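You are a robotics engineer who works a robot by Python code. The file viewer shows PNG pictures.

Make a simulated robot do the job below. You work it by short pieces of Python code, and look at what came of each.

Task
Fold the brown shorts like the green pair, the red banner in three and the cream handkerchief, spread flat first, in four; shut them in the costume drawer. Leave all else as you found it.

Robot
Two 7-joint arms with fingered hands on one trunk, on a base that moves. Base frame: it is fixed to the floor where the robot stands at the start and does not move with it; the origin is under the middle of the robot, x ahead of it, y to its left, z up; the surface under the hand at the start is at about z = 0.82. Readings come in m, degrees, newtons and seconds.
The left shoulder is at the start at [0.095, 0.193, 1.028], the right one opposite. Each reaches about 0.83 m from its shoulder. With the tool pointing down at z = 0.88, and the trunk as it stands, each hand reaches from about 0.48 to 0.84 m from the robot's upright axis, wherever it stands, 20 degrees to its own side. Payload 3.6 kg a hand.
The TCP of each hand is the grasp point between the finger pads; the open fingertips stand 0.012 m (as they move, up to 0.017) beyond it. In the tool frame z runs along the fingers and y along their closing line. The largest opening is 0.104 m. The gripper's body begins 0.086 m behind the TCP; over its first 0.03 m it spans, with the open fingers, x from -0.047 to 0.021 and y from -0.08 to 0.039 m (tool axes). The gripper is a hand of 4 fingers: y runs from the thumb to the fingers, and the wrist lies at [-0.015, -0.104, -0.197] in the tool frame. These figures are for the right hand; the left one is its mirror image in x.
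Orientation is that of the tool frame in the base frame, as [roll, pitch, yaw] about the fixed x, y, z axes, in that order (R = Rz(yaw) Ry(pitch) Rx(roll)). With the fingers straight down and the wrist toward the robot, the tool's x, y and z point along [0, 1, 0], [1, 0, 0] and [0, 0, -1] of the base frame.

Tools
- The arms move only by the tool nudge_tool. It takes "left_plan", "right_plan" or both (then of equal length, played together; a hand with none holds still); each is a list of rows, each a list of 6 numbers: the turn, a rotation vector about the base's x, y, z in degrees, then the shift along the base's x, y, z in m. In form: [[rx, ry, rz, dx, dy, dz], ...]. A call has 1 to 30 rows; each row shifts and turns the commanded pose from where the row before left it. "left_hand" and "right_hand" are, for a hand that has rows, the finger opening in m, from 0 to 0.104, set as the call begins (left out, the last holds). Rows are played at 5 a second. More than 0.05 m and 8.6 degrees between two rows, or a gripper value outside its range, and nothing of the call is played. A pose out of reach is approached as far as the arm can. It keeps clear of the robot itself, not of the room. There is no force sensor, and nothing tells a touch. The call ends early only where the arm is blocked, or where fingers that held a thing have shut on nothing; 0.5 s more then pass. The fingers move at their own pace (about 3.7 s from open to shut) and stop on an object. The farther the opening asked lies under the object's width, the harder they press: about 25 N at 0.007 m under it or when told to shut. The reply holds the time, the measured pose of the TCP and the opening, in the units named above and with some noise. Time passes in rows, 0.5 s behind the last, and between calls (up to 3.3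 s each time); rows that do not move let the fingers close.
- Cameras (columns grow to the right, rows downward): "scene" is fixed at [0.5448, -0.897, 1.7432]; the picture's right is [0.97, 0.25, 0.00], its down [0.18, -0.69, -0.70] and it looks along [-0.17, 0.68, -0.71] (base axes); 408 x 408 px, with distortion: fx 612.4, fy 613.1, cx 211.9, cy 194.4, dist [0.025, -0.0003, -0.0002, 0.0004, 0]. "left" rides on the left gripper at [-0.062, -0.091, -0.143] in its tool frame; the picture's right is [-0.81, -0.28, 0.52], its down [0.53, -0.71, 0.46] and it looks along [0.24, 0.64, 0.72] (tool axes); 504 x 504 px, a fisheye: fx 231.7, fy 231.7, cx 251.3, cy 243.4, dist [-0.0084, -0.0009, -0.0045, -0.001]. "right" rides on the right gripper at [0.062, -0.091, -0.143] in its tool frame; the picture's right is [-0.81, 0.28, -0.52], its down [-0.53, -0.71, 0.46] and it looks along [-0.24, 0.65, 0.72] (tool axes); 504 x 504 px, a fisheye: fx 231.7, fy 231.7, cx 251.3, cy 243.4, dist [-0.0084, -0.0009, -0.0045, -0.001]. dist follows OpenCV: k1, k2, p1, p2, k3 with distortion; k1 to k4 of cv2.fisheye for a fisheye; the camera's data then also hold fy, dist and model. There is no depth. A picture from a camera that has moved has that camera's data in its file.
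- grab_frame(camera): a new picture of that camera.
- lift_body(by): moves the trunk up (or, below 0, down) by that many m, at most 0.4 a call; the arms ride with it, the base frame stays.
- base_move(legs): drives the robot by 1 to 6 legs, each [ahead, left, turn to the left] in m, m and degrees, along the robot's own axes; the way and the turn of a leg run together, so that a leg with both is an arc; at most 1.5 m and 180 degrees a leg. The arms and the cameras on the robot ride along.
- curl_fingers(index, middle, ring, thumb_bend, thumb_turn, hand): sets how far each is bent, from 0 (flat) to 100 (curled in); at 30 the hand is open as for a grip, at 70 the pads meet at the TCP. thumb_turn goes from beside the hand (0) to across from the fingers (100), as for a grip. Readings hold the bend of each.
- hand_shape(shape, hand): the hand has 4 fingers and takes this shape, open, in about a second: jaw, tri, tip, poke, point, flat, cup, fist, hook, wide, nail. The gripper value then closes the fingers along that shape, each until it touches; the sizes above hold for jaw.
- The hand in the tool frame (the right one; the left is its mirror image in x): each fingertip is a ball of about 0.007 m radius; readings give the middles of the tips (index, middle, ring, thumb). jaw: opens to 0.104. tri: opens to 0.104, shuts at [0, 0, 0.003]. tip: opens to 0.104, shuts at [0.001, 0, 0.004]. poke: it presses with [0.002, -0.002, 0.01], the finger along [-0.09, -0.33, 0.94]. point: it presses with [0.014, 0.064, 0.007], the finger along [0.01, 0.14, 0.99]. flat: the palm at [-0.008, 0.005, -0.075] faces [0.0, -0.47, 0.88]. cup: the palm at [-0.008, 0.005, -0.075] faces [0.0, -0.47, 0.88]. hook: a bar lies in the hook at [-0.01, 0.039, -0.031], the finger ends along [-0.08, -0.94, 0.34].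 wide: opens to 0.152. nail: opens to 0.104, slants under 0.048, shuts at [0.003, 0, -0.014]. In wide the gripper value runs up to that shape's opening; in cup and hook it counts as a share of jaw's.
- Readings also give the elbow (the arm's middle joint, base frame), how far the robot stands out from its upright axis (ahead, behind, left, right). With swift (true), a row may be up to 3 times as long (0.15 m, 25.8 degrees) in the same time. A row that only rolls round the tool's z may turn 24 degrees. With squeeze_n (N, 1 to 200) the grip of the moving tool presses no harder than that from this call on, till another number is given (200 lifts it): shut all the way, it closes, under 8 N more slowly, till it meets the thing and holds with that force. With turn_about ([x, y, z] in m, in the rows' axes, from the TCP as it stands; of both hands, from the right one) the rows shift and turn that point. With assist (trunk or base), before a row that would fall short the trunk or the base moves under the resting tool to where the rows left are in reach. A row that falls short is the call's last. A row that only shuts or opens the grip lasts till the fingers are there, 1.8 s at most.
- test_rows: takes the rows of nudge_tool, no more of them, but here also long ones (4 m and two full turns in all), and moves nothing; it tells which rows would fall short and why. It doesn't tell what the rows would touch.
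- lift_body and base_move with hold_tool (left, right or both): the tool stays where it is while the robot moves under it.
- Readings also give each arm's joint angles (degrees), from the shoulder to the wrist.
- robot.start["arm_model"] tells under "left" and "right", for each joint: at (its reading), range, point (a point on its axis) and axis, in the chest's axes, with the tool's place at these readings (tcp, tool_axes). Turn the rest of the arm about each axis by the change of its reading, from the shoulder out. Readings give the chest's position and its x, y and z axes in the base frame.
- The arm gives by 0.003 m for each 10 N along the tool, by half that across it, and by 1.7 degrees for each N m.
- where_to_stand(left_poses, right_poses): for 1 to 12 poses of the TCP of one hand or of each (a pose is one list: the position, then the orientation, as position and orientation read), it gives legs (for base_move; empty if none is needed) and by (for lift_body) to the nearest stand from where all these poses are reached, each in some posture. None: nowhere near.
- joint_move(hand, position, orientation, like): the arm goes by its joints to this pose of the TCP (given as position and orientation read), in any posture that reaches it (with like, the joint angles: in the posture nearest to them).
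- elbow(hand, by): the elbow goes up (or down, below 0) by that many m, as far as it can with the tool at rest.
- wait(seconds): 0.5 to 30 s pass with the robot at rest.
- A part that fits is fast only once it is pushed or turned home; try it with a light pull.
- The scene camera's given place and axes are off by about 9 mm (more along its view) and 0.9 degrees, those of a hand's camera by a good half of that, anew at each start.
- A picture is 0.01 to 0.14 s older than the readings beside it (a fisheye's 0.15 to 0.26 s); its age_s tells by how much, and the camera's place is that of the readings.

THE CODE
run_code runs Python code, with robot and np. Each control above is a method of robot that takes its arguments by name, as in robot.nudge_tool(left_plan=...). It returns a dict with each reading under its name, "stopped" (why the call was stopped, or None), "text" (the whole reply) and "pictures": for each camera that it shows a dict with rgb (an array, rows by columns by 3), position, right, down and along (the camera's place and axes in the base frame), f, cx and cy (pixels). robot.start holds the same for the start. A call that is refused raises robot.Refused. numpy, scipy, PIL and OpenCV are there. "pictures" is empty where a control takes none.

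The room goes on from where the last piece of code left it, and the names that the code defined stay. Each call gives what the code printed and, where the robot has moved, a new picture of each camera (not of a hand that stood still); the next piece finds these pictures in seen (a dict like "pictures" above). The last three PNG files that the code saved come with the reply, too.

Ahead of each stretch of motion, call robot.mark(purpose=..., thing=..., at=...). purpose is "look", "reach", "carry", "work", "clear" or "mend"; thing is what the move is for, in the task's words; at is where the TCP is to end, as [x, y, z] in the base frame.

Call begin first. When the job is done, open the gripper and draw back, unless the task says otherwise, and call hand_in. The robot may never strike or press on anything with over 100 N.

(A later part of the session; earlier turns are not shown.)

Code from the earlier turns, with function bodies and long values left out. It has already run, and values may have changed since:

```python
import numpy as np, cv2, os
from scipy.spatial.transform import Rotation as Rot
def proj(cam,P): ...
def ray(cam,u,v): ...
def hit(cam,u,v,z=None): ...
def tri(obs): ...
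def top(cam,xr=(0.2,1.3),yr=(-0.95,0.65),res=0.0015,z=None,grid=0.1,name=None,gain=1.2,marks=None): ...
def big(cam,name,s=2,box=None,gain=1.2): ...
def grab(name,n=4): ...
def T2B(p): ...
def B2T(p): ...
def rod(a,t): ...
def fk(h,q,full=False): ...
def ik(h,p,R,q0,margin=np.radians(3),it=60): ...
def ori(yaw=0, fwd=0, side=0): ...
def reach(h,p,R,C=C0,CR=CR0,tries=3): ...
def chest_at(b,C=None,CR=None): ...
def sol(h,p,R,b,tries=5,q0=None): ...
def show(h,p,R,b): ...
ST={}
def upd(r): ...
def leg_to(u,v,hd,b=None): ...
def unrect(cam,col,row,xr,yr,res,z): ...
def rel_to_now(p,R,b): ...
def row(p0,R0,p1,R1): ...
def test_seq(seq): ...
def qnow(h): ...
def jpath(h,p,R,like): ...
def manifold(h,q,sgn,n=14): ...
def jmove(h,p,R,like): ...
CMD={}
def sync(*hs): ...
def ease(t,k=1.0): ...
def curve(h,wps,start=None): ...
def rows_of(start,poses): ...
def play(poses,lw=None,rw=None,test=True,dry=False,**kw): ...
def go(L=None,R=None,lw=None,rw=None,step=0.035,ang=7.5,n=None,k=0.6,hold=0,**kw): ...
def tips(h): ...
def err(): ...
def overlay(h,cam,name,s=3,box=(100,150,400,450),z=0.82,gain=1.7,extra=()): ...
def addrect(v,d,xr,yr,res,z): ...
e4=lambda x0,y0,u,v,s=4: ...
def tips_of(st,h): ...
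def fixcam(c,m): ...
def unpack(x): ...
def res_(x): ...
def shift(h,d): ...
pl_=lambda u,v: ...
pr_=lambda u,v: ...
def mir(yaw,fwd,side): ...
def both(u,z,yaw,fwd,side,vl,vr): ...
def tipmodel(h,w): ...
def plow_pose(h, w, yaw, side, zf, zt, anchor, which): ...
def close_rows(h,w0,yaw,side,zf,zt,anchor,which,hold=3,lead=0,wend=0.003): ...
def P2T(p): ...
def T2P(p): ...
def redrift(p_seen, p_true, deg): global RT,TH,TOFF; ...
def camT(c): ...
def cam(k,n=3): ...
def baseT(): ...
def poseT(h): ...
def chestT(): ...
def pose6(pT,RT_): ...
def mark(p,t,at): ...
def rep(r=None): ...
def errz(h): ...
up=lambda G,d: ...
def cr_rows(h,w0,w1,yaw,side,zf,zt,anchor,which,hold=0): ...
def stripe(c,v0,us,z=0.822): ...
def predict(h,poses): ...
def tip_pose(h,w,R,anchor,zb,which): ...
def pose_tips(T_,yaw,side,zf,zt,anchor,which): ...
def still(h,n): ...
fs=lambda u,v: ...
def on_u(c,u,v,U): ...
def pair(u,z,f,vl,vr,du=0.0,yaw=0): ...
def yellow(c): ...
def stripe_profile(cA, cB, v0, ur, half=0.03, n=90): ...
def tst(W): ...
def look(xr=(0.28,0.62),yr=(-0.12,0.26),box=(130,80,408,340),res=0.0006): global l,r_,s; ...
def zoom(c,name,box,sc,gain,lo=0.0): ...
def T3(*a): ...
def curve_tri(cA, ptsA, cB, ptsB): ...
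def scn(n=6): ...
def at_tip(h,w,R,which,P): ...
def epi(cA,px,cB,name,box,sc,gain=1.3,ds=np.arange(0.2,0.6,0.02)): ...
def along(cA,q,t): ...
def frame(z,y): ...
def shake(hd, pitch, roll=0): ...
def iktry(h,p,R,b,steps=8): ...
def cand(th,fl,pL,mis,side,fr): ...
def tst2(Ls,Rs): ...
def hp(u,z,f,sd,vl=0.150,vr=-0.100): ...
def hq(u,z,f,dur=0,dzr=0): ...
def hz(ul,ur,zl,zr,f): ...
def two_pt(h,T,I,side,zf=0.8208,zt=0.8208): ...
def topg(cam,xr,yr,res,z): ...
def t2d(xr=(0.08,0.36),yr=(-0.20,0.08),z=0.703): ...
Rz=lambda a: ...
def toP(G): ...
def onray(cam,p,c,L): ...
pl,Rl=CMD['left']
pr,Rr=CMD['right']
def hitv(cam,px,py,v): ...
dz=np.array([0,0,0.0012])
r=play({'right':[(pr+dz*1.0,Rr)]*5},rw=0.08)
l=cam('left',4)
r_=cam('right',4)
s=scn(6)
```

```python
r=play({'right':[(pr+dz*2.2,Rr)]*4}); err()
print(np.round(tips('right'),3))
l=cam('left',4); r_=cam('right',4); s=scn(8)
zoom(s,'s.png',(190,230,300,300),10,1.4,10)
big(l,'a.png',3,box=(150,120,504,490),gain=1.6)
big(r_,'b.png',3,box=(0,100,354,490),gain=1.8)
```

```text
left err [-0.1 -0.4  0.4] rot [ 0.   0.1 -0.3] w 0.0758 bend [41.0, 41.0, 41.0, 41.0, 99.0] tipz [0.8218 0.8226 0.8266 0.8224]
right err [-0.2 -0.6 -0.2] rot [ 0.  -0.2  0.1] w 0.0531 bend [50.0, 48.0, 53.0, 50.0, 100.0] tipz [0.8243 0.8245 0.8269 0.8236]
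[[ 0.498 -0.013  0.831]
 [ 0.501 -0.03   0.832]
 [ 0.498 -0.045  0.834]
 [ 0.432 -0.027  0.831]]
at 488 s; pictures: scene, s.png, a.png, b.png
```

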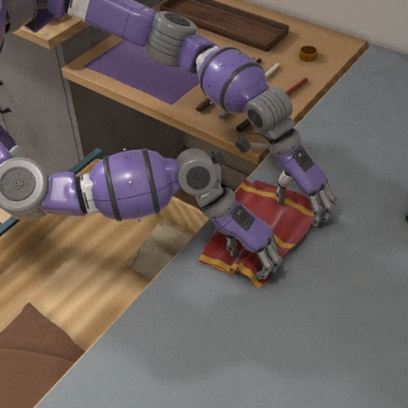

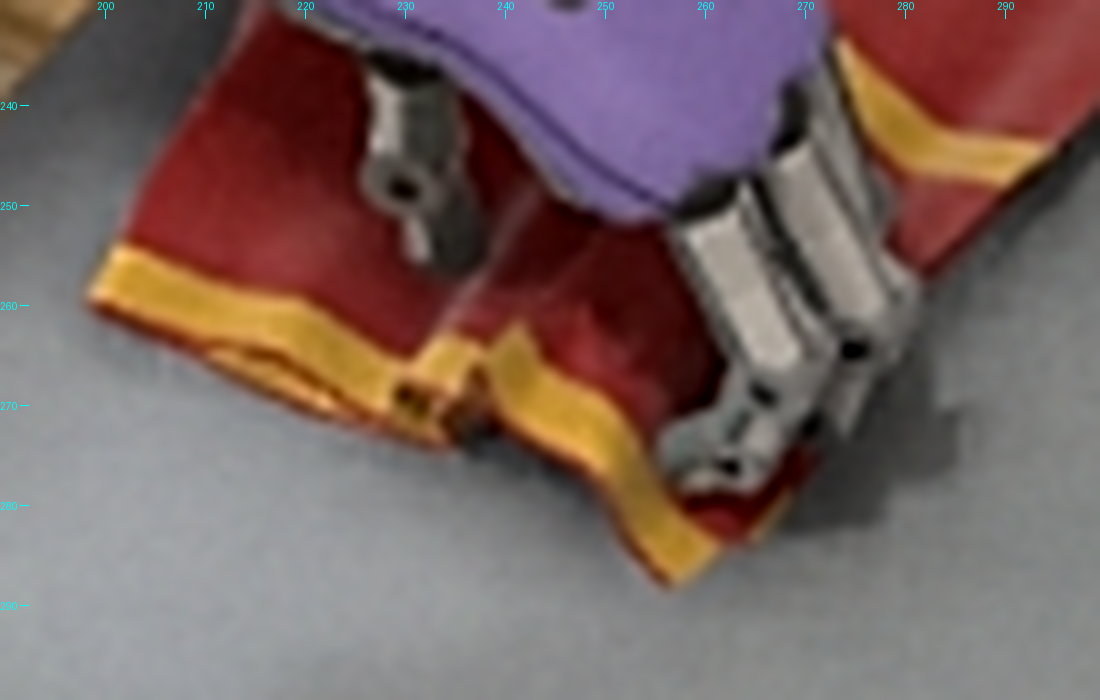

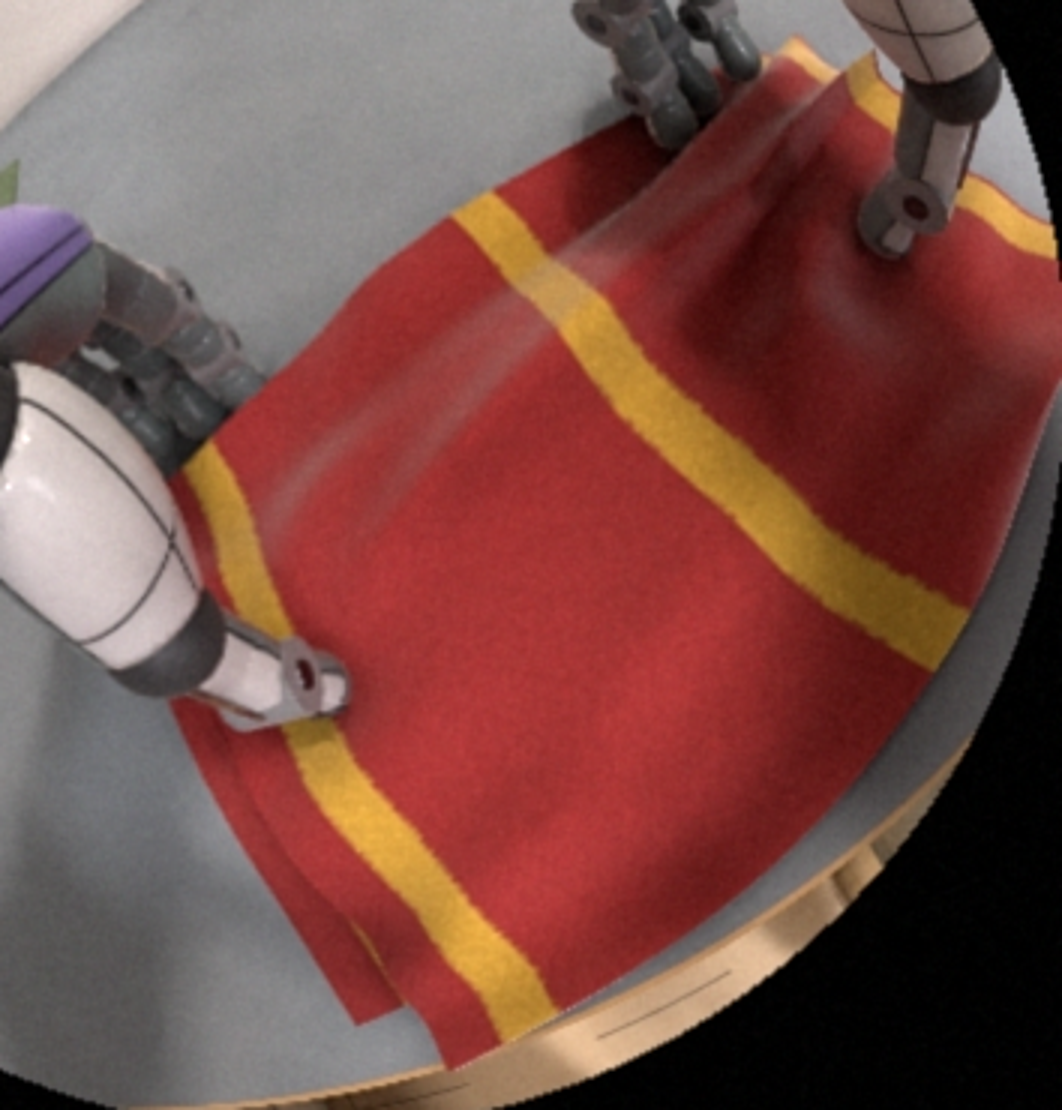

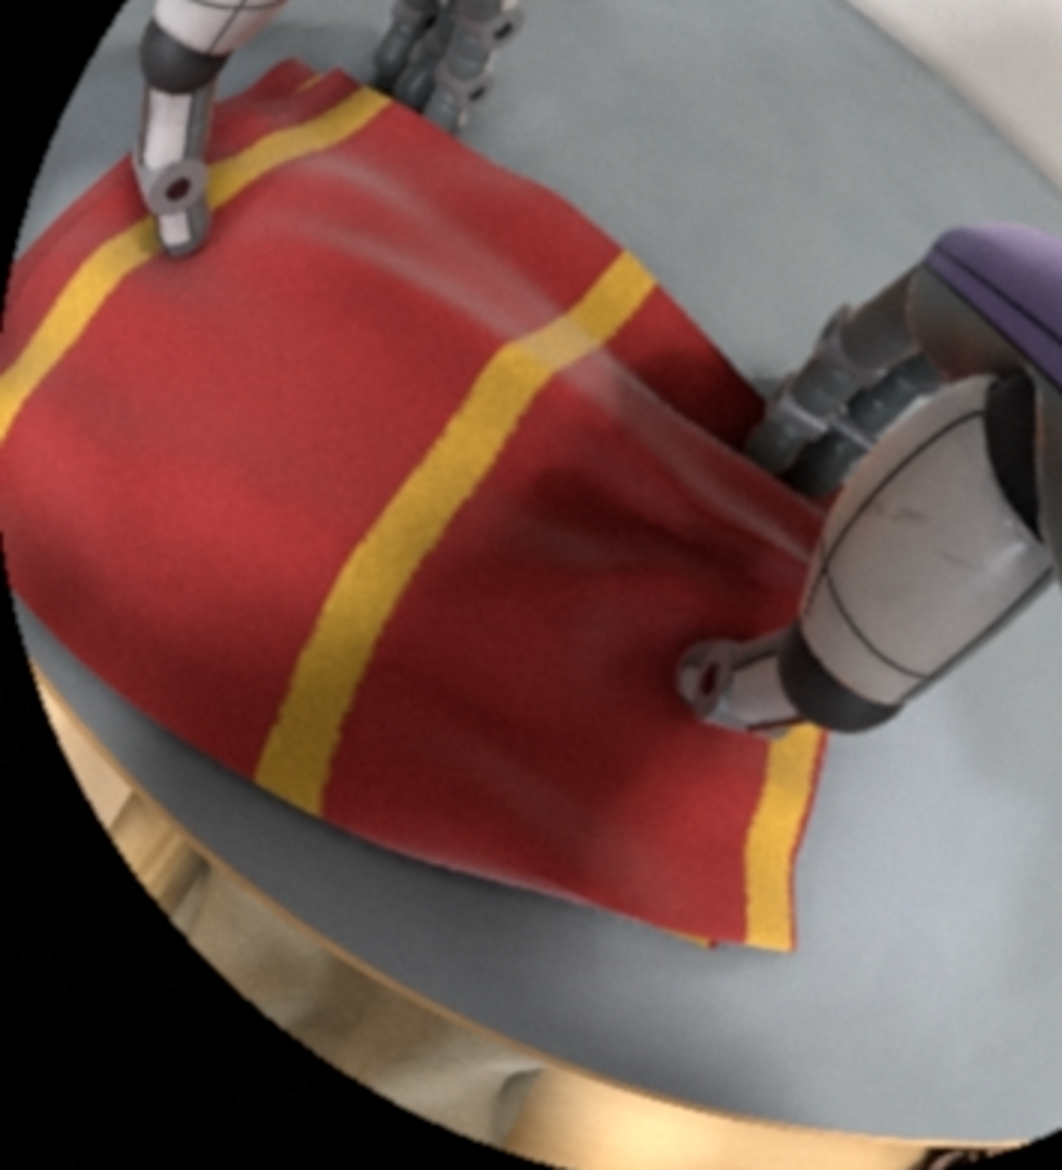

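```python
r=play({'right':[(pr+dz*0.9,Rr)]})
r=upd(robot.curl_fingers(thumb_bend=30,index=46,middle=46,ring=46,hand='right')); print(r['stopped']); err()
print(np.round(tips('right'),3))
l=cam('left',4); r_=cam('right',4); s=scn(8)
zoom(s,'s.png',(180,230,300,300),9,1.4,10)
big(l,'a.png',3,box=(150,120,504,490),gain=1.6)
big(r_,'b.png',3,box=(0,100,354,490),gain=1.8)
```

```text
None
left err [-0.3 -0.4  0.4] rot [ 0.   0.1 -0.3] w 0.0758 bend [41.0, 41.0, 41.0, 41.0, 99.0] tipz [0.8218 0.8226 0.8266 0.8224]
right err [-0.3 -0.5 -0.1] rot [ 0.  -0.3  0.1] w 0.0822 bend [46.0, 46.0, 46.0, 35.0, 100.0] tipz [0.8226 0.8223 0.8256 0.8243]
[[ 0.502 -0.012  0.83 ]
 [ 0.504 -0.029  0.829]
 [ 0.505 -0.045  0.833]
 [ 0.407 -0.035  0.831]]
at 490 s; pictures: scene, right, s.png, a.png, b.png
```

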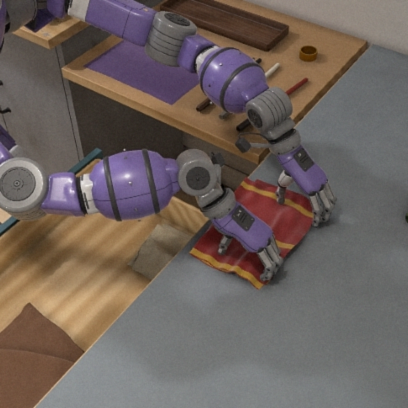

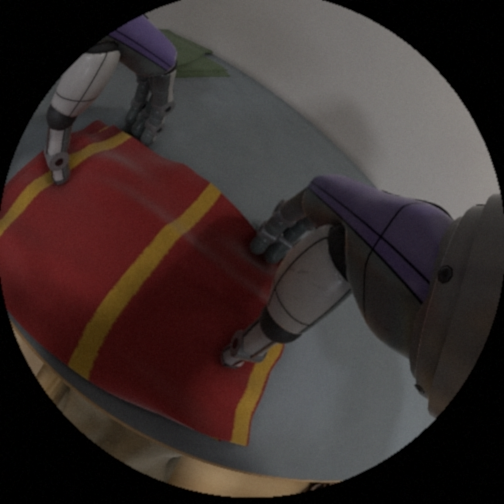

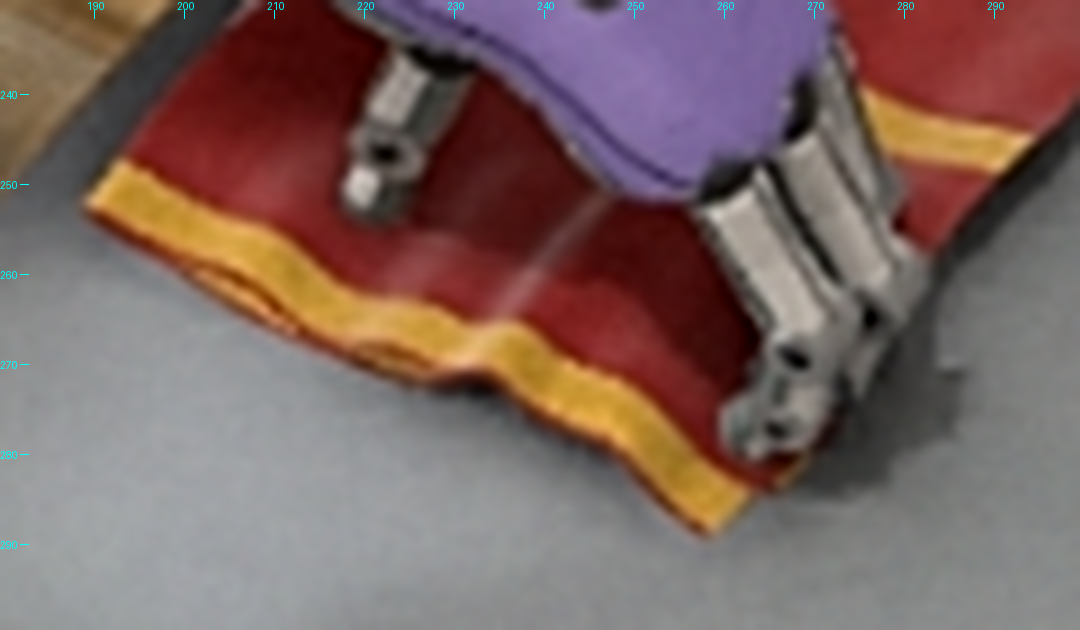

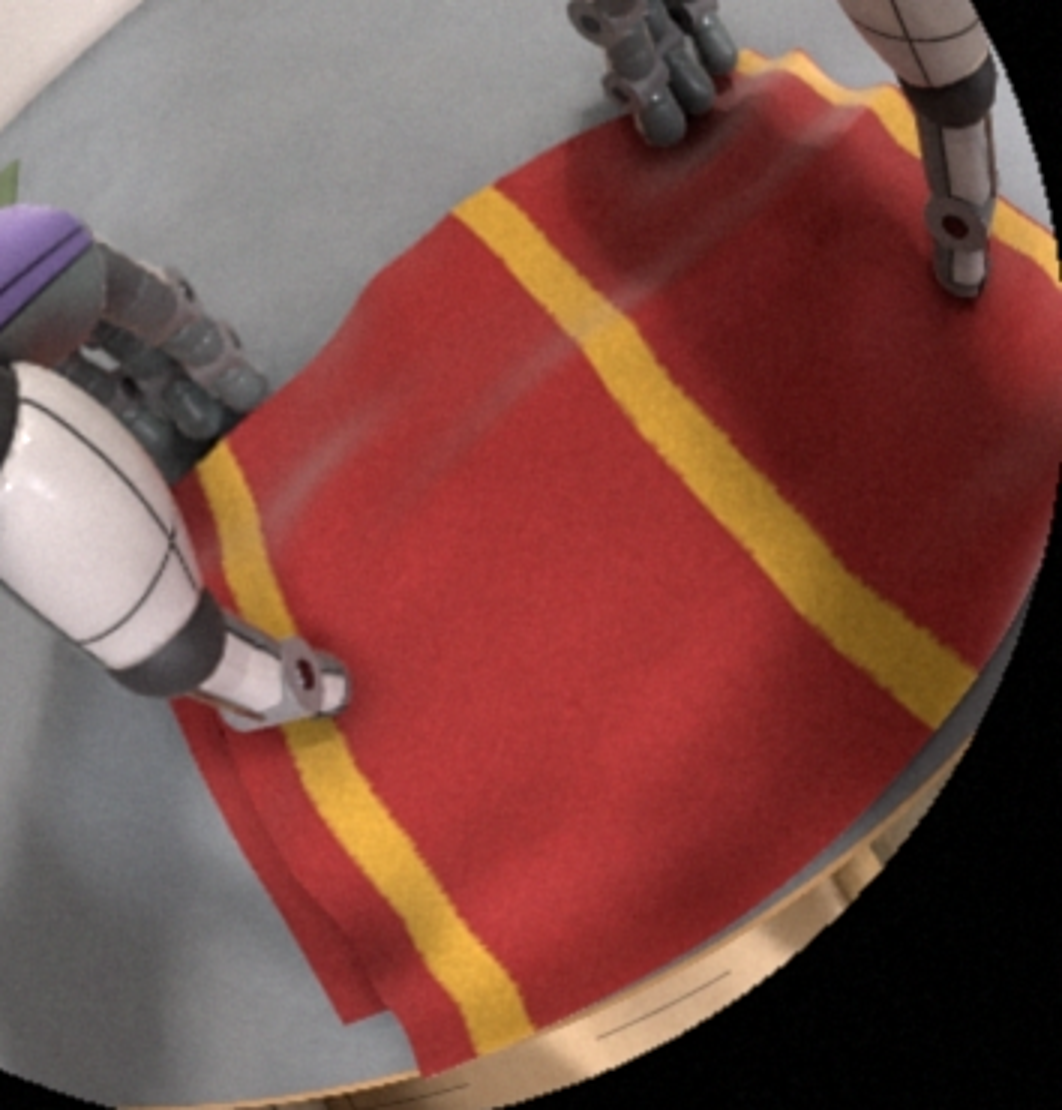

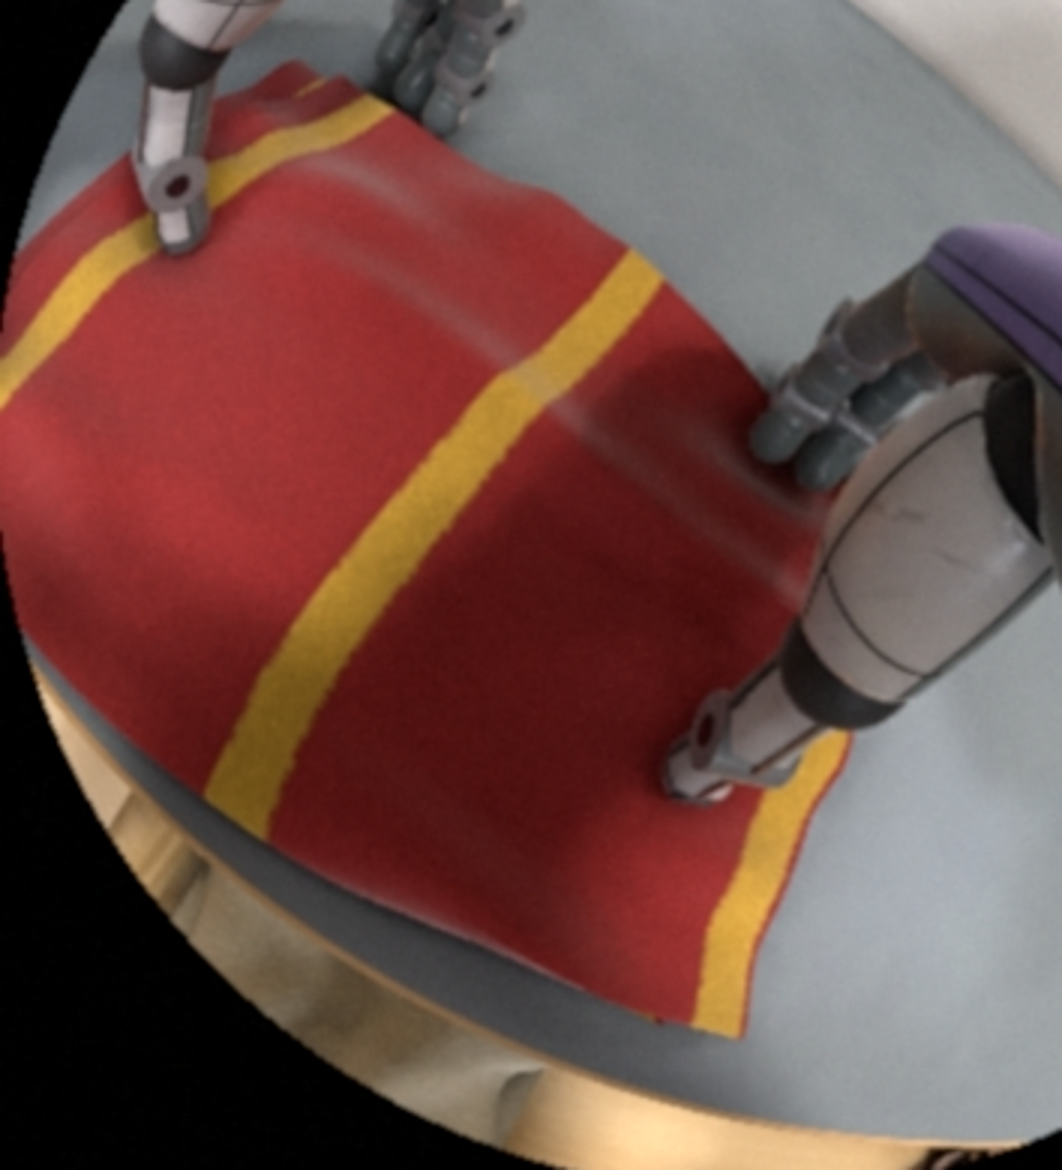

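```python
def about(h,P,dtilt,d):
    p,R=CMD[h]; Q=Rot.from_euler('y',-dtilt,degrees=True).as_matrix(); return (P+Q@(p-P)+np.array(d),Q@R)
tl=tips('left')[3]; tr=tips('right')[3]
L1=about('left',tl,4,[0,0,-0.0008]); R1=about('right',tr,4,[0,0,-0.0026])
mark('carry','red banner',(L1[0]+R1[0])/2+np.array([-0.06,0,0]))
r=go(L=[L1],R=[R1],n=2); err()
d=np.array([-0.061,0,0])
r=go(L=[(L1[0]+d,L1[1])],R=[(R1[0]+d,R1[1])],step=0.008,hold=1); err()
print(np.round(tips('left')[3],3),np.round(tips('right')[3],3))
l=cam('left',4); r_=cam('right',4); s=scn(8)
zoom(s,'s.png',(150,140,310,300),7,1.3,10)
big(l,'a.png',3,box=(150,120,504,490),gain=1.6)
big(r_,'b.png',3,box=(0,100,354,490),gain=1.8)
```

```text
left err [-0.5 -0.5  1.2] rot [ 0.1  0.2 -0.3] w 0.075 bend [41.0, 41.0, 41.0, 42.0, 99.0] tipz [0.8279 0.8288 0.8331 0.8228]
right err [-1.4  0.3 -0.2] rot [0.2 0.1 0.1] w 0.083 bend [46.0, 46.0, 46.0, 36.0, 100.0] tipz [0.8263 0.8261 0.8294 0.821 ]
left err [-0.3 -0.7  1.3] rot [ 0.   0.2 -0.3] w 0.0762 bend [41.0, 41.0, 41.0, 41.0, 99.0] tipz [0.828  0.8289 0.8332 0.8225]
right err [-1.  -0.8  0.2] rot [0.2 0.3 0. ] w 0.0826 bend [46.0, 46.0, 46.0, 34.0, 100.0] tipz [0.8266 0.8264 0.8297 0.8225]
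[0.373 0.149 0.83 ] [ 0.345 -0.034  0.83 ]
at 493 s; pictures: scene, right, left, s.png, a.png, b.png
```

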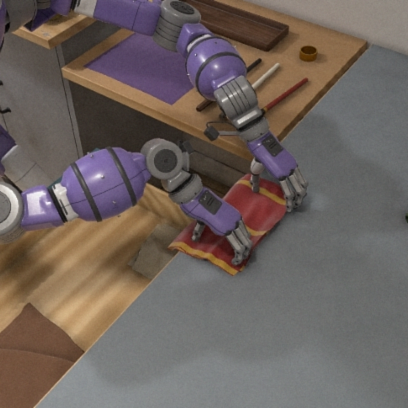

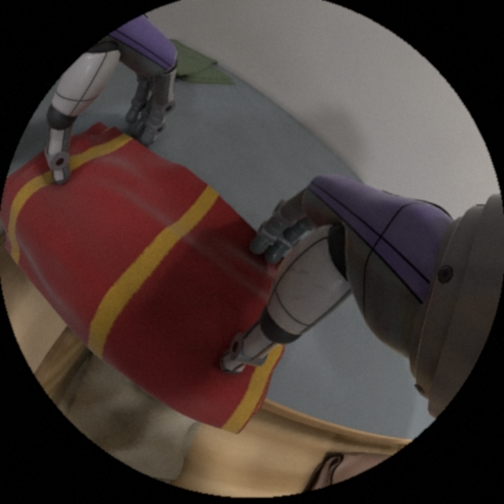

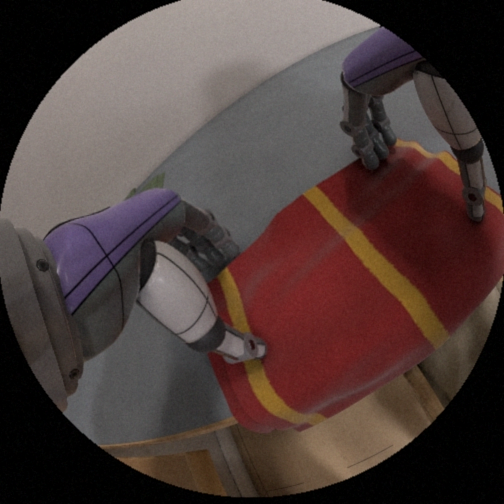

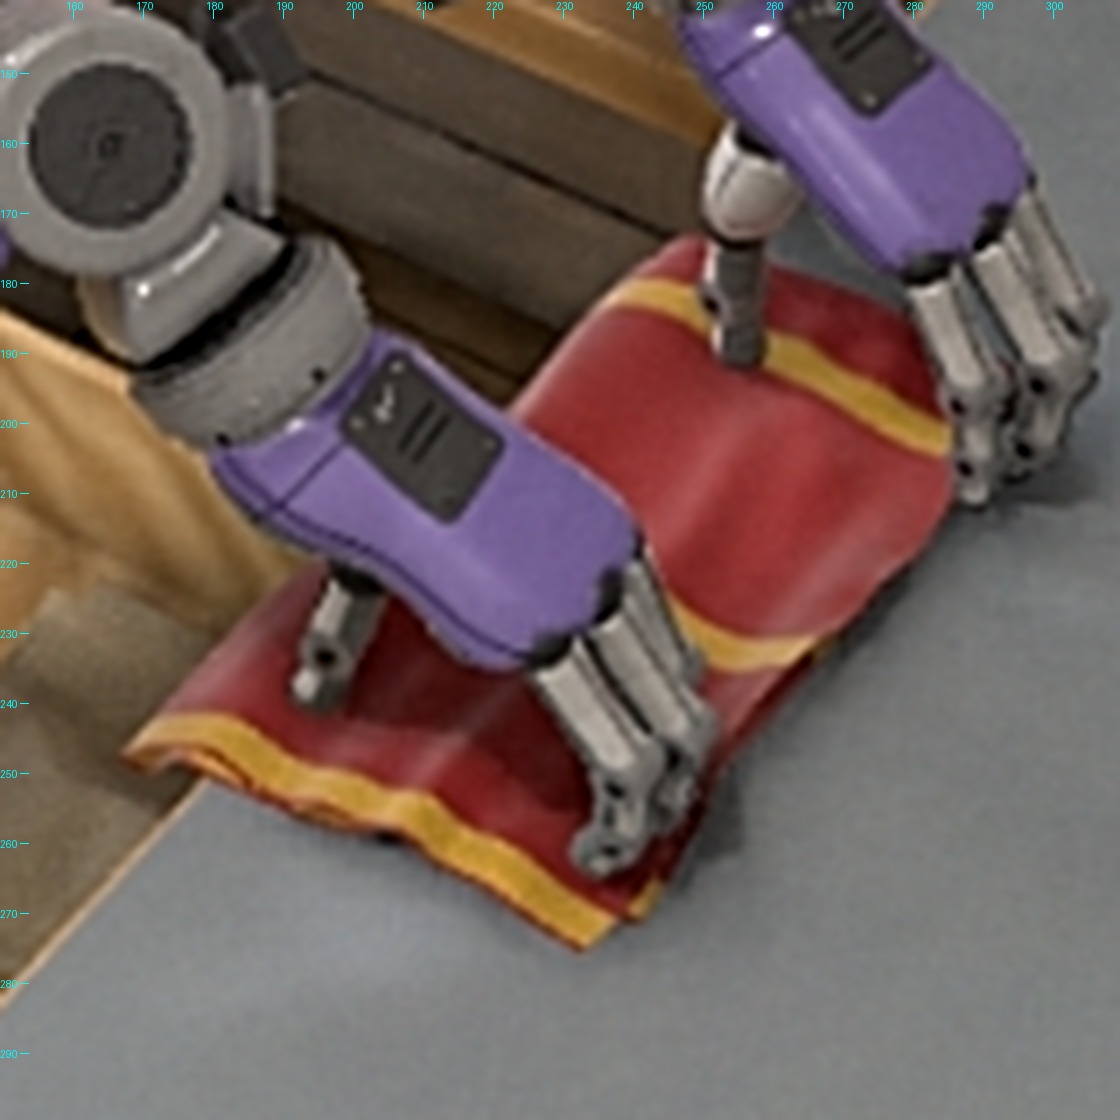

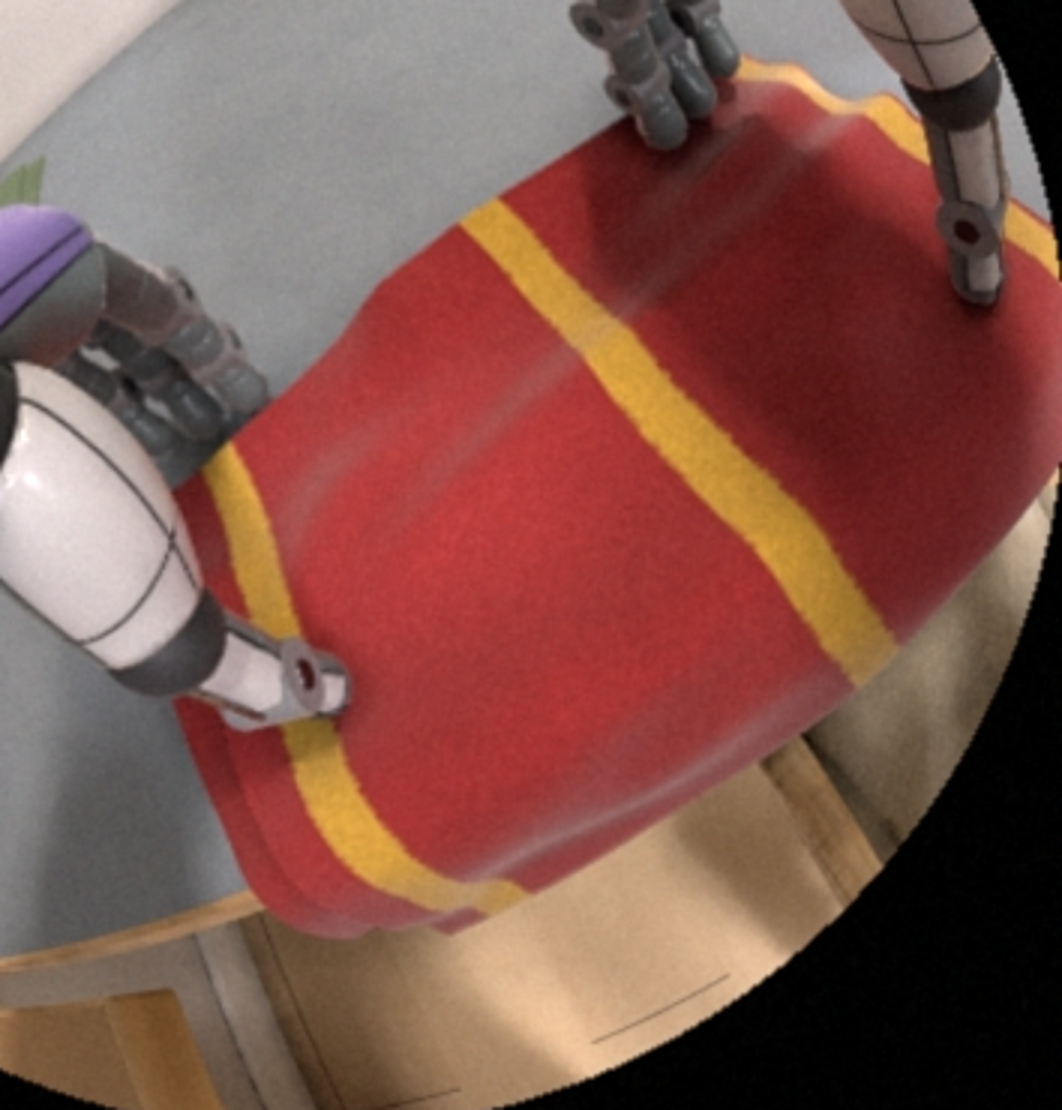

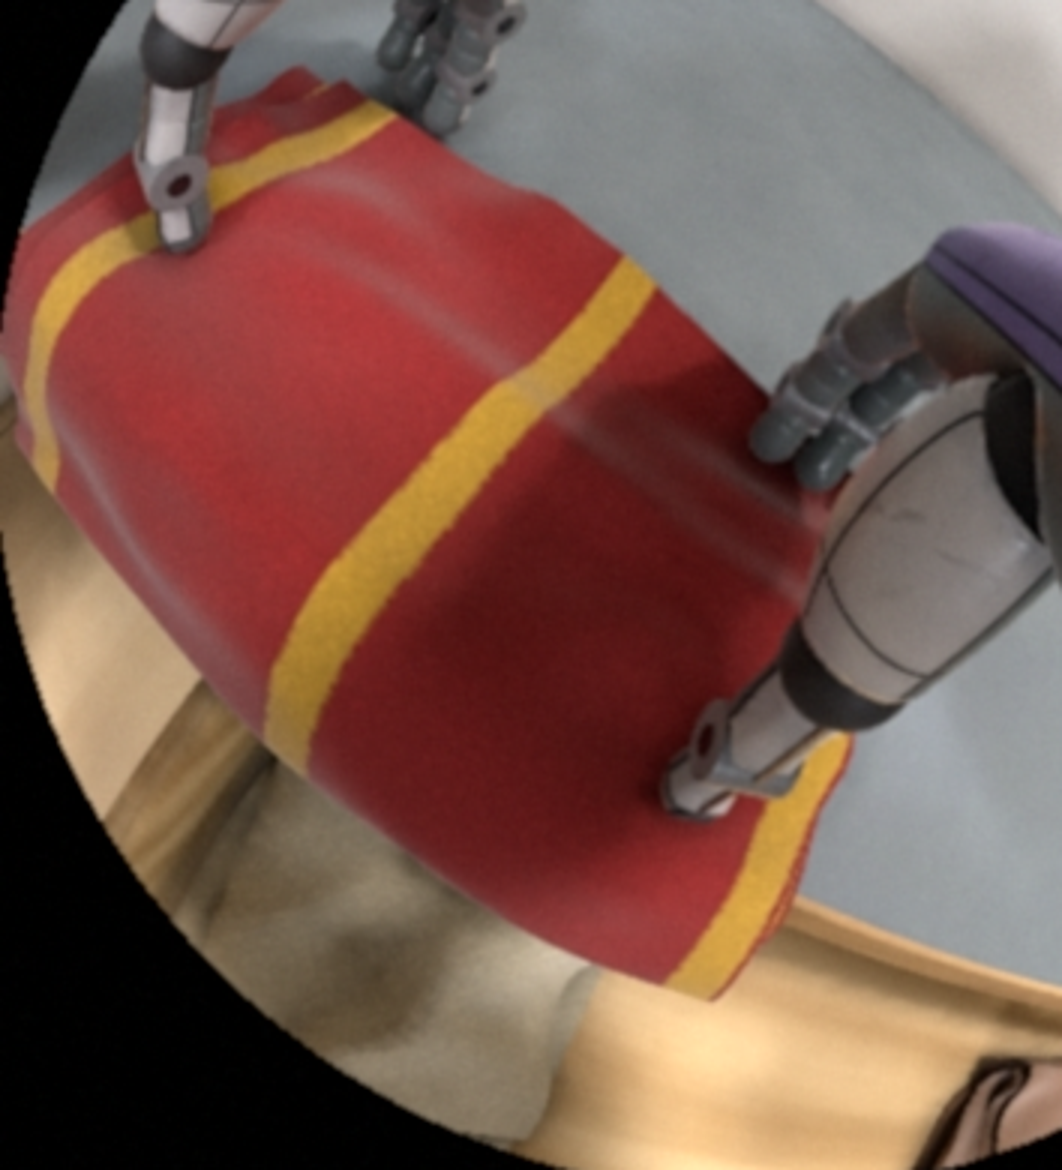

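```python
gr=-0.015; gl=0.14
RE=ori(7,42,0); LE=ori(-7,42,0)
pc,Rc=CMD['right']
PR=at_tip('right',0.1,RE,3,[0.255,gr-0.007,0.775]); print(PR[0],np.round(PR[0]+tipmodel('right',0.1)@RE.T,3))
W=[(pc+np.array([-0.005,0,0.025]),Rc),(np.array([0.32,-0.02,0.865]),ori(7,24,0)),PR]
print(predict('right',W)); go(R=W,dry=True)
mark('reach','red banner',[0.318,gr,0.826])
r=go(R=W,rw=0.1,step=0.02,hold=1); err()
l=cam('left',4); r_=cam('right',5); s=scn(8)
zoom(s,'s.png',(110,160,270,300),7,1.3,10)
overlay('right',r_,'b.png',s=3,box=(0,80,360,420),z=None,gain=2.0)
```

```text
[ 0.29578869 -0.01699178  0.81603901] [[ 0.34  -0.005  0.851]
 [ 0.342 -0.022  0.851]
 [ 0.342 -0.039  0.855]
 [ 0.255 -0.022  0.775]]
(np.float64(0.829), np.float64(0.862), array([ 68.,  30., -81., 112., -37., -78.,  89.]))
N 8
TEST: every row is in reach
right fingertips at the last pose, as now bent (base frame): [[0.312, -0.143, 0.838], [0.308, -0.159, 0.838], [0.301, -0.174, 0.84], [0.239, -0.132, 0.775]]
left err [-0.2 -0.6  0.7] rot [ 0.   0.3 -0.3] w 0.0738 bend [41.0, 41.0, 41.0, 42.0, 99.0] tipz [0.8273 0.8282 0.8325 0.8229]
right err [-1.2 -0.4 -0.4] rot [-0.1 -0.1 -0.2] w 0.0962 bend [32.0, 31.0, 32.0, 35.0, 97.0] tipz [0.8427 0.8436 0.8465 0.7695]
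at 496 s; pictures: scene, right, s.png, b.png
```

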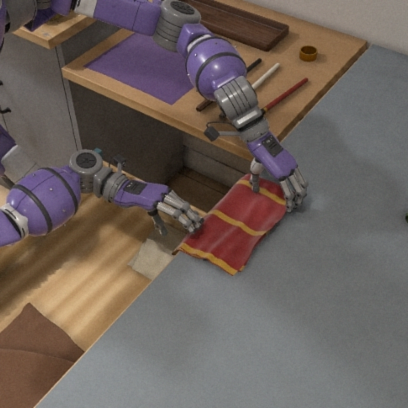

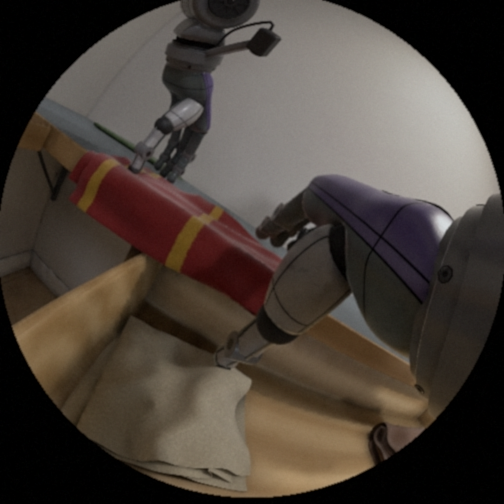

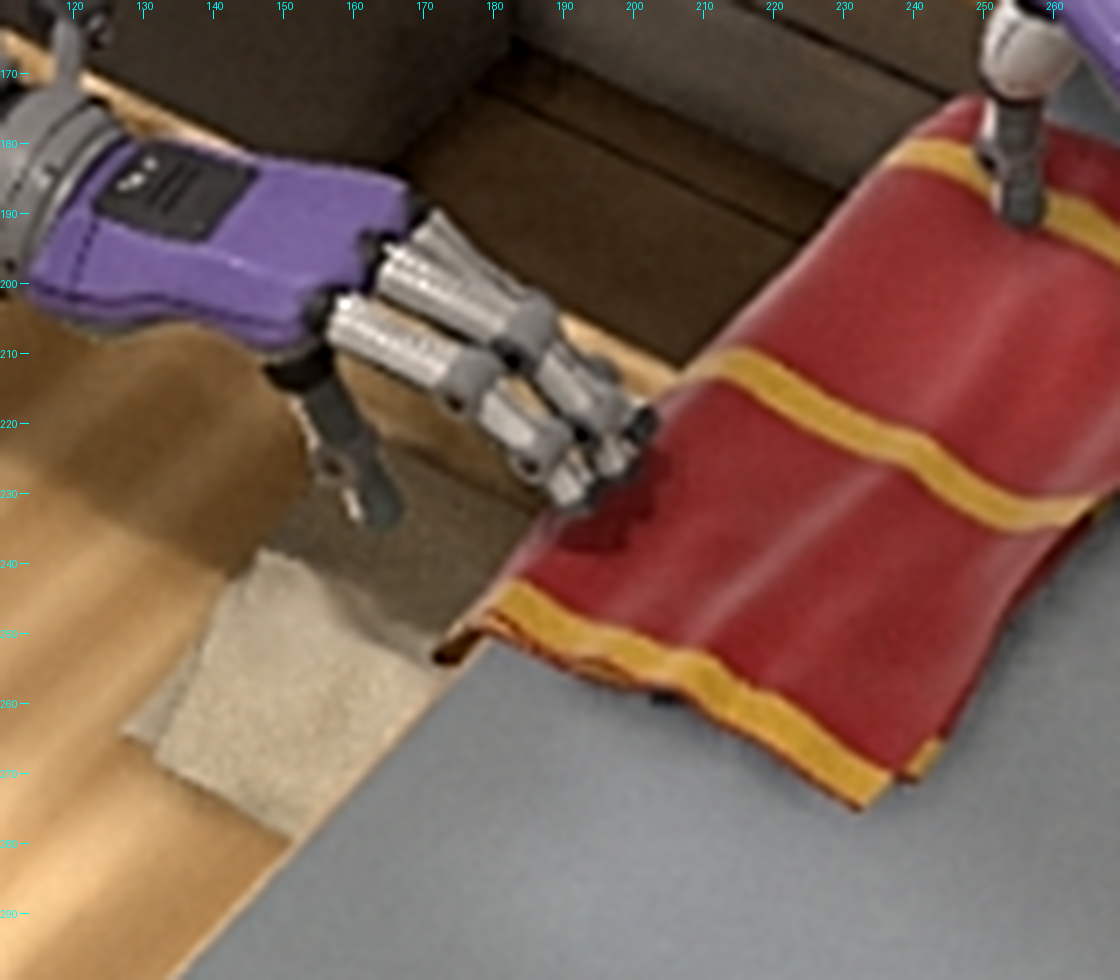

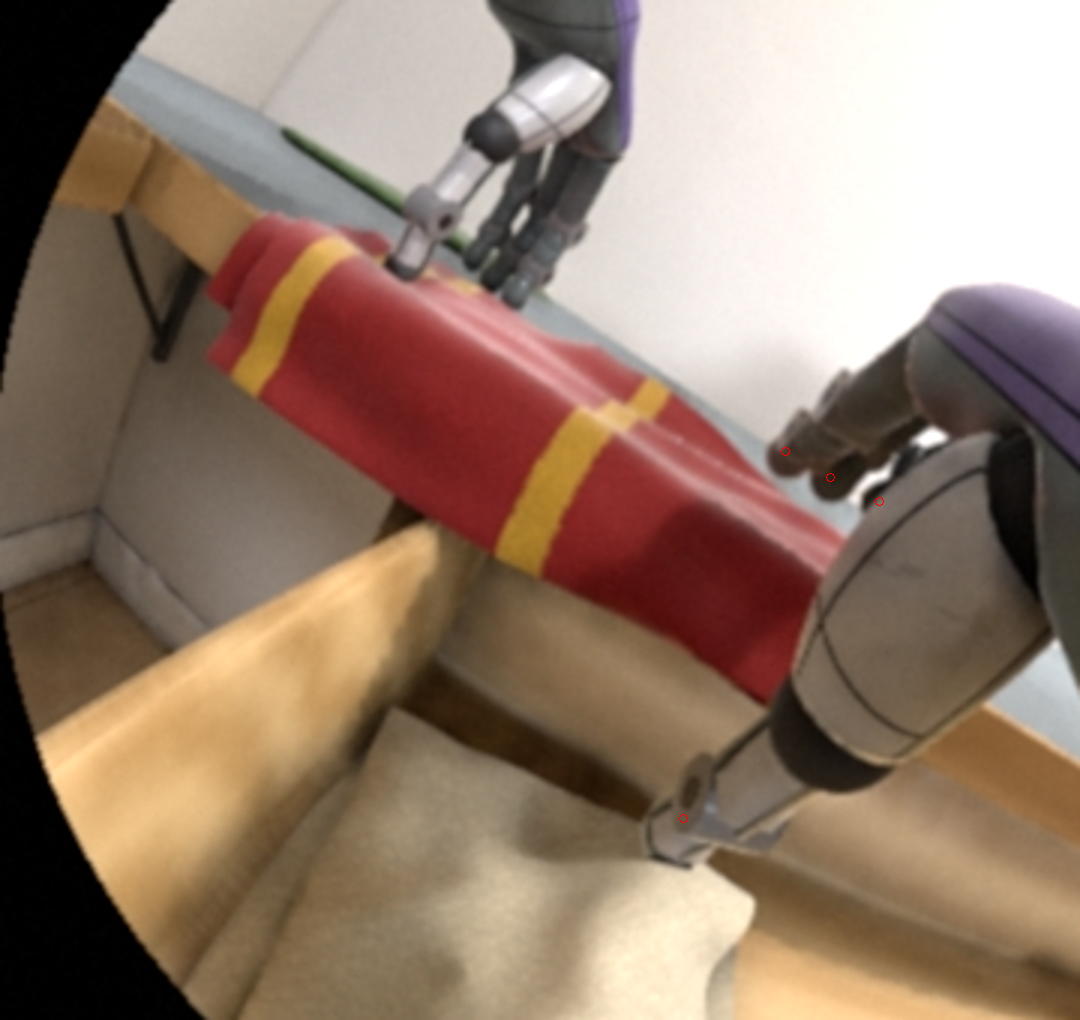

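```python
l=cam('left',6); r_=cam('right',6); s=scn(10)
zoom(l,'a.png',(200,330,500,460),4,1.8,0)
zoom(r_,'b.png',(50,130,280,330),5,2.2,0)
zoom(s,'s.png',(160,232,205,268),22,1.4,10)
def hitu(cam,px,py,u):
    a=hit(cam,px,py,0.70); b=hit(cam,px,py,0.80); t=(u-a[0])/(b[0]-a[0]); return a+t*(b-a)
for nm,p in [('L corner',(70,198)),('bottom L',(70,178)),('stripe',(173,268)),('near thumb',(225,294)),('R',(255,314)),('slab low',(44,150)),('slab low',(300,330))]:
    print(nm,[np.round(hitu(r_,*p,u),3) for u in (0.31,0.32,0.333)])
```

```text
L corner [array([0.31 , 0.167, 0.776]), array([0.32 , 0.176, 0.771]), array([0.333, 0.186, 0.765])]
bottom L [array([0.31 , 0.179, 0.792]), array([0.32 , 0.188, 0.788]), array([0.333, 0.199, 0.783])]
stripe [array([0.31 , 0.04 , 0.784]), array([0.32 , 0.042, 0.78 ]), array([0.333, 0.043, 0.774])]
near thumb [array([ 0.31 , -0.008,  0.79 ]), array([ 0.32 , -0.01 ,  0.786]), array([ 0.333, -0.012,  0.781])]
R [array([ 0.31 , -0.04 ,  0.788]), array([ 0.32 , -0.043,  0.784]), array([ 0.333, -0.047,  0.779])]
slab low [array([0.31 , 0.241, 0.796]), array([0.32 , 0.253, 0.793]), array([0.333, 0.269, 0.788])]
slab low [array([ 0.31 , -0.084,  0.796]), array([ 0.32 , -0.09 ,  0.793]), array([ 0.333, -0.098,  0.789])]
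at 496 s; pictures: a.png, b.png, s.png
```

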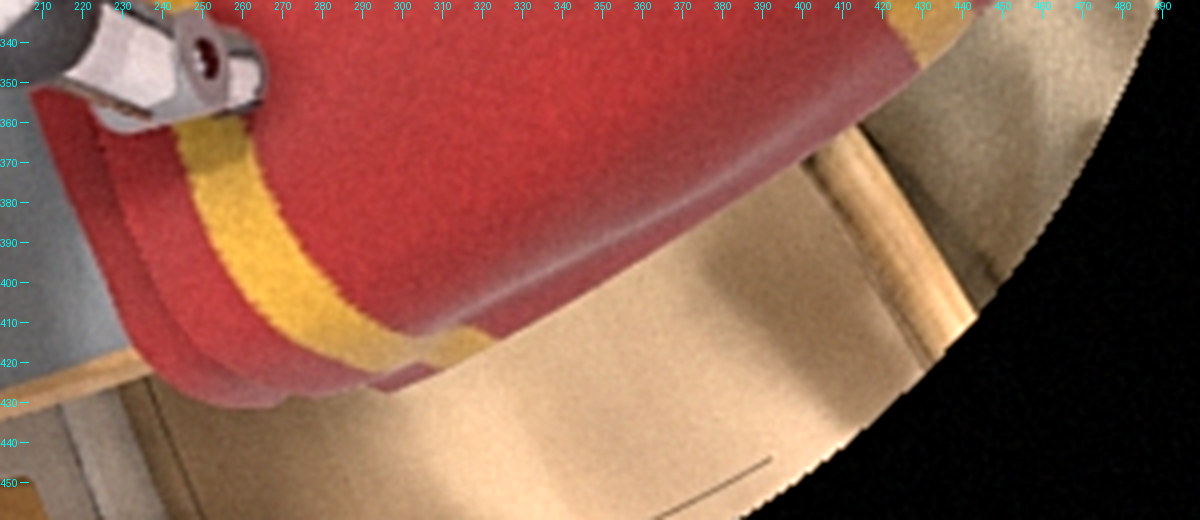

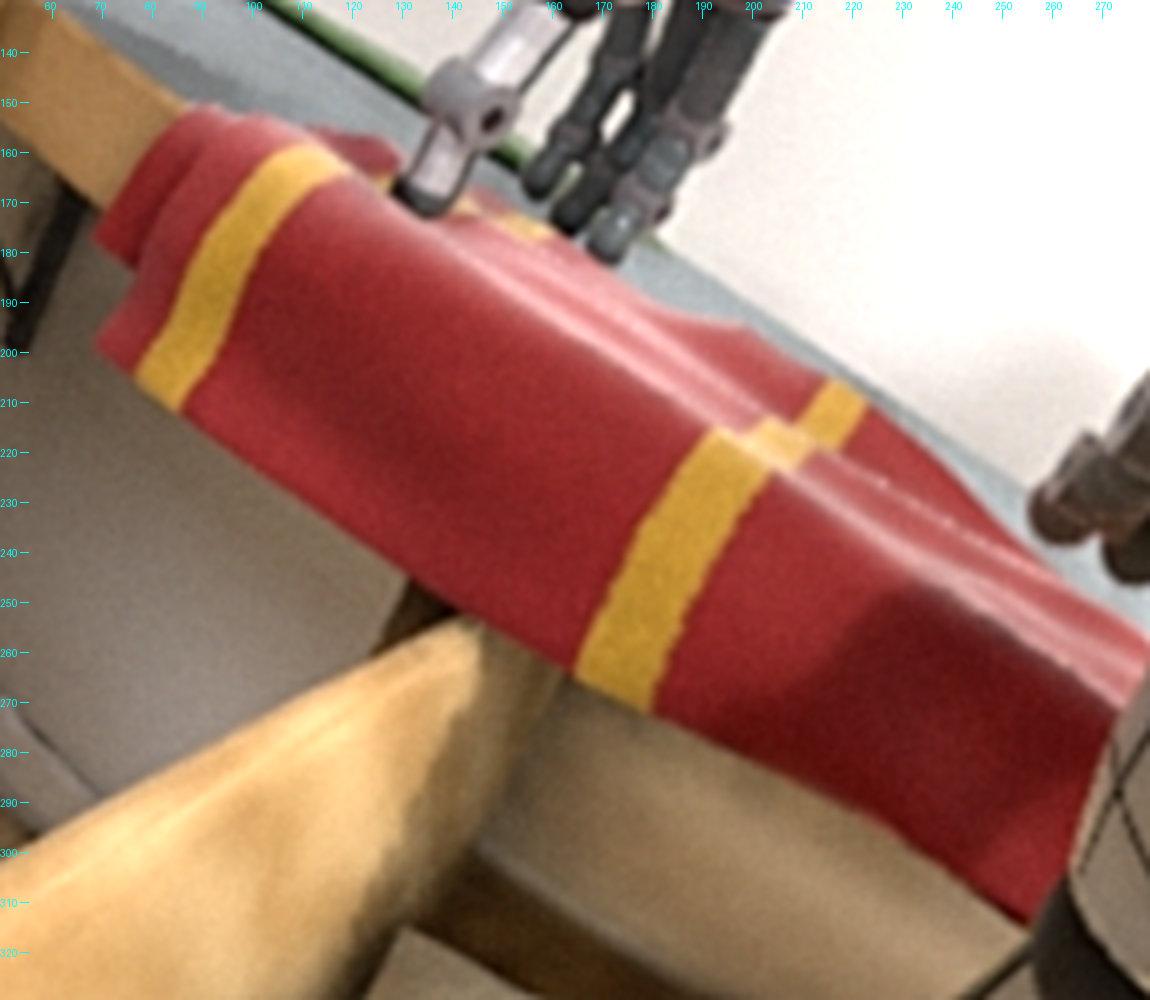

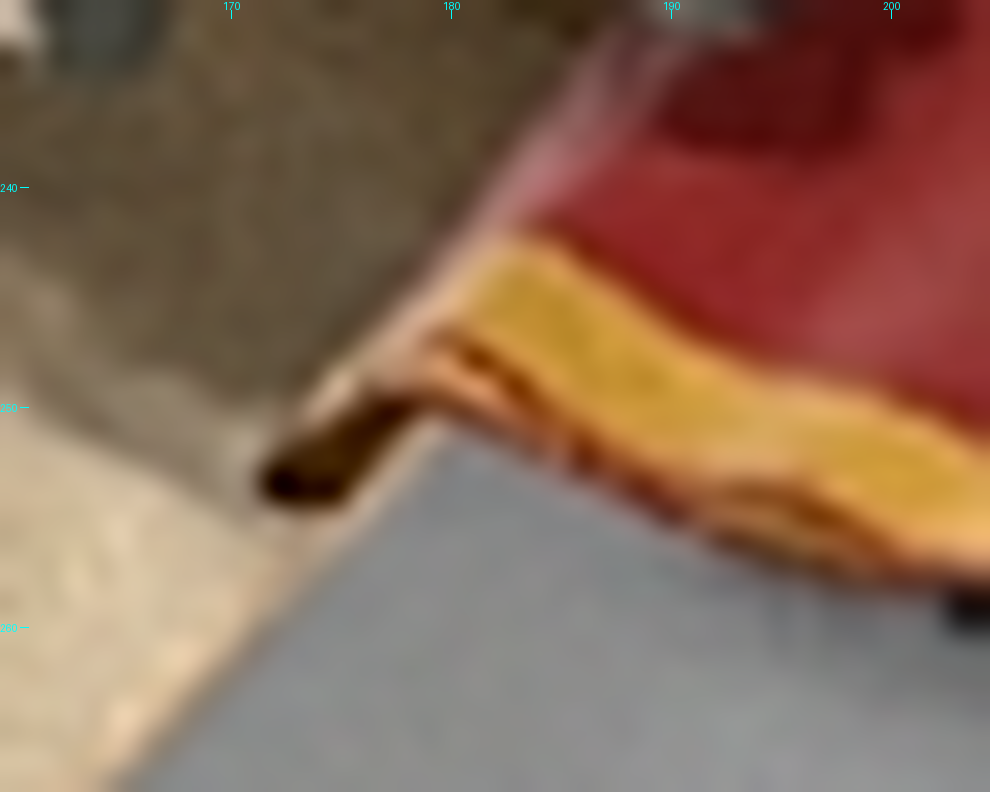

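```python
print('L corner',T3((r_,69,199),(l,297,427)))
print('L stripe',T3((r_,81,209),(l,317,419)))
print('mid stripe L',T3((r_,165,265),(l,429,347)))
print('mid stripe R',T3((r_,180,272),(l,442,334)))
print('bottom L',T3((r_,68,178),(l,268,431)))
for v in (-0.055,-0.065,-0.072): print(v,np.round(hitv(s,171.5,253.5,v),3),np.round(hitv(s,174.5,254,v),3),np.round(hitv(s,180,250.5,v),3))
```

```text
L corner (array([0.3102, 0.1693, 0.7745]), array([0.0008, 0.0008]))
L stripe (array([0.3095, 0.1497, 0.7754]), array([0.0016, 0.0016]))
mid stripe L (array([0.3062, 0.0485, 0.7831]), array([0.0014, 0.0014]))
mid stripe R (array([0.3065, 0.035 , 0.7853]), array([0.0017, 0.0017]))
bottom L (array([0.3166, 0.1882, 0.7882]), array([0.0006, 0.0006]))
-0.055 [ 0.303 -0.055  0.774] [ 0.311 -0.055  0.778] [ 0.326 -0.055  0.799]
-0.065 [ 0.312 -0.065  0.79 ] [ 0.319 -0.065  0.794] [ 0.334 -0.065  0.815]
-0.072 [ 0.318 -0.072  0.801] [ 0.325 -0.072  0.805] [ 0.34  -0.072  0.826]
at 496 s; pictures: none, as the robot has not moved
```

```python
def arm_pts(h,poses):
    C,CR=chestT(); q=qnow(h); out=[]
    for p,R in poses:
        q,n=ik(h,CR.T@(np.array(p)-C),CR.T@R,q,it=20); _,_,P,_=fk(h,q,True); P=P@CR.T+C; out.append((np.round(P[5],3),np.round(P[3],3)))
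    return out
RE=ori(7,49,0)
W=[at_tip('right',0.102,RE,3,[0.285,gr-0.004,0.759]),at_tip('right',0.102,RE,3,[0.326,gr,0.758])]
print(arm_pts('right',W),predict('right',W)); print(np.round(W[-1][0]+tipmodel('right',0.102)@RE.T,3))
print(P2T(ST['right_elbow']))
go(R=W,dry=True)
```

```text
[(array([ 0.107, -0.056,  0.856]), array([ 0.047, -0.332,  0.917])), (array([ 0.148, -0.052,  0.855]), array([ 0.062, -0.319,  0.924]))] (np.float64(0.805), np.float64(0.857), array([ 71.,  26., -81.,  95., -44., -69.,  99.]))
[[ 0.403  0.     0.846]
 [ 0.405 -0.016  0.846]
 [ 0.404 -0.033  0.849]
 [ 0.326 -0.015  0.758]]
[ 0.0469972  -0.34216844  0.922     ]
N 3
TEST: every row is in reach
right fingertips at the last pose, as now bent (base frame): [[0.384, -0.166, 0.843], [0.38, -0.183, 0.845], [0.373, -0.197, 0.847], [0.31, -0.151, 0.76]]
at 496 s; pictures: scene
```

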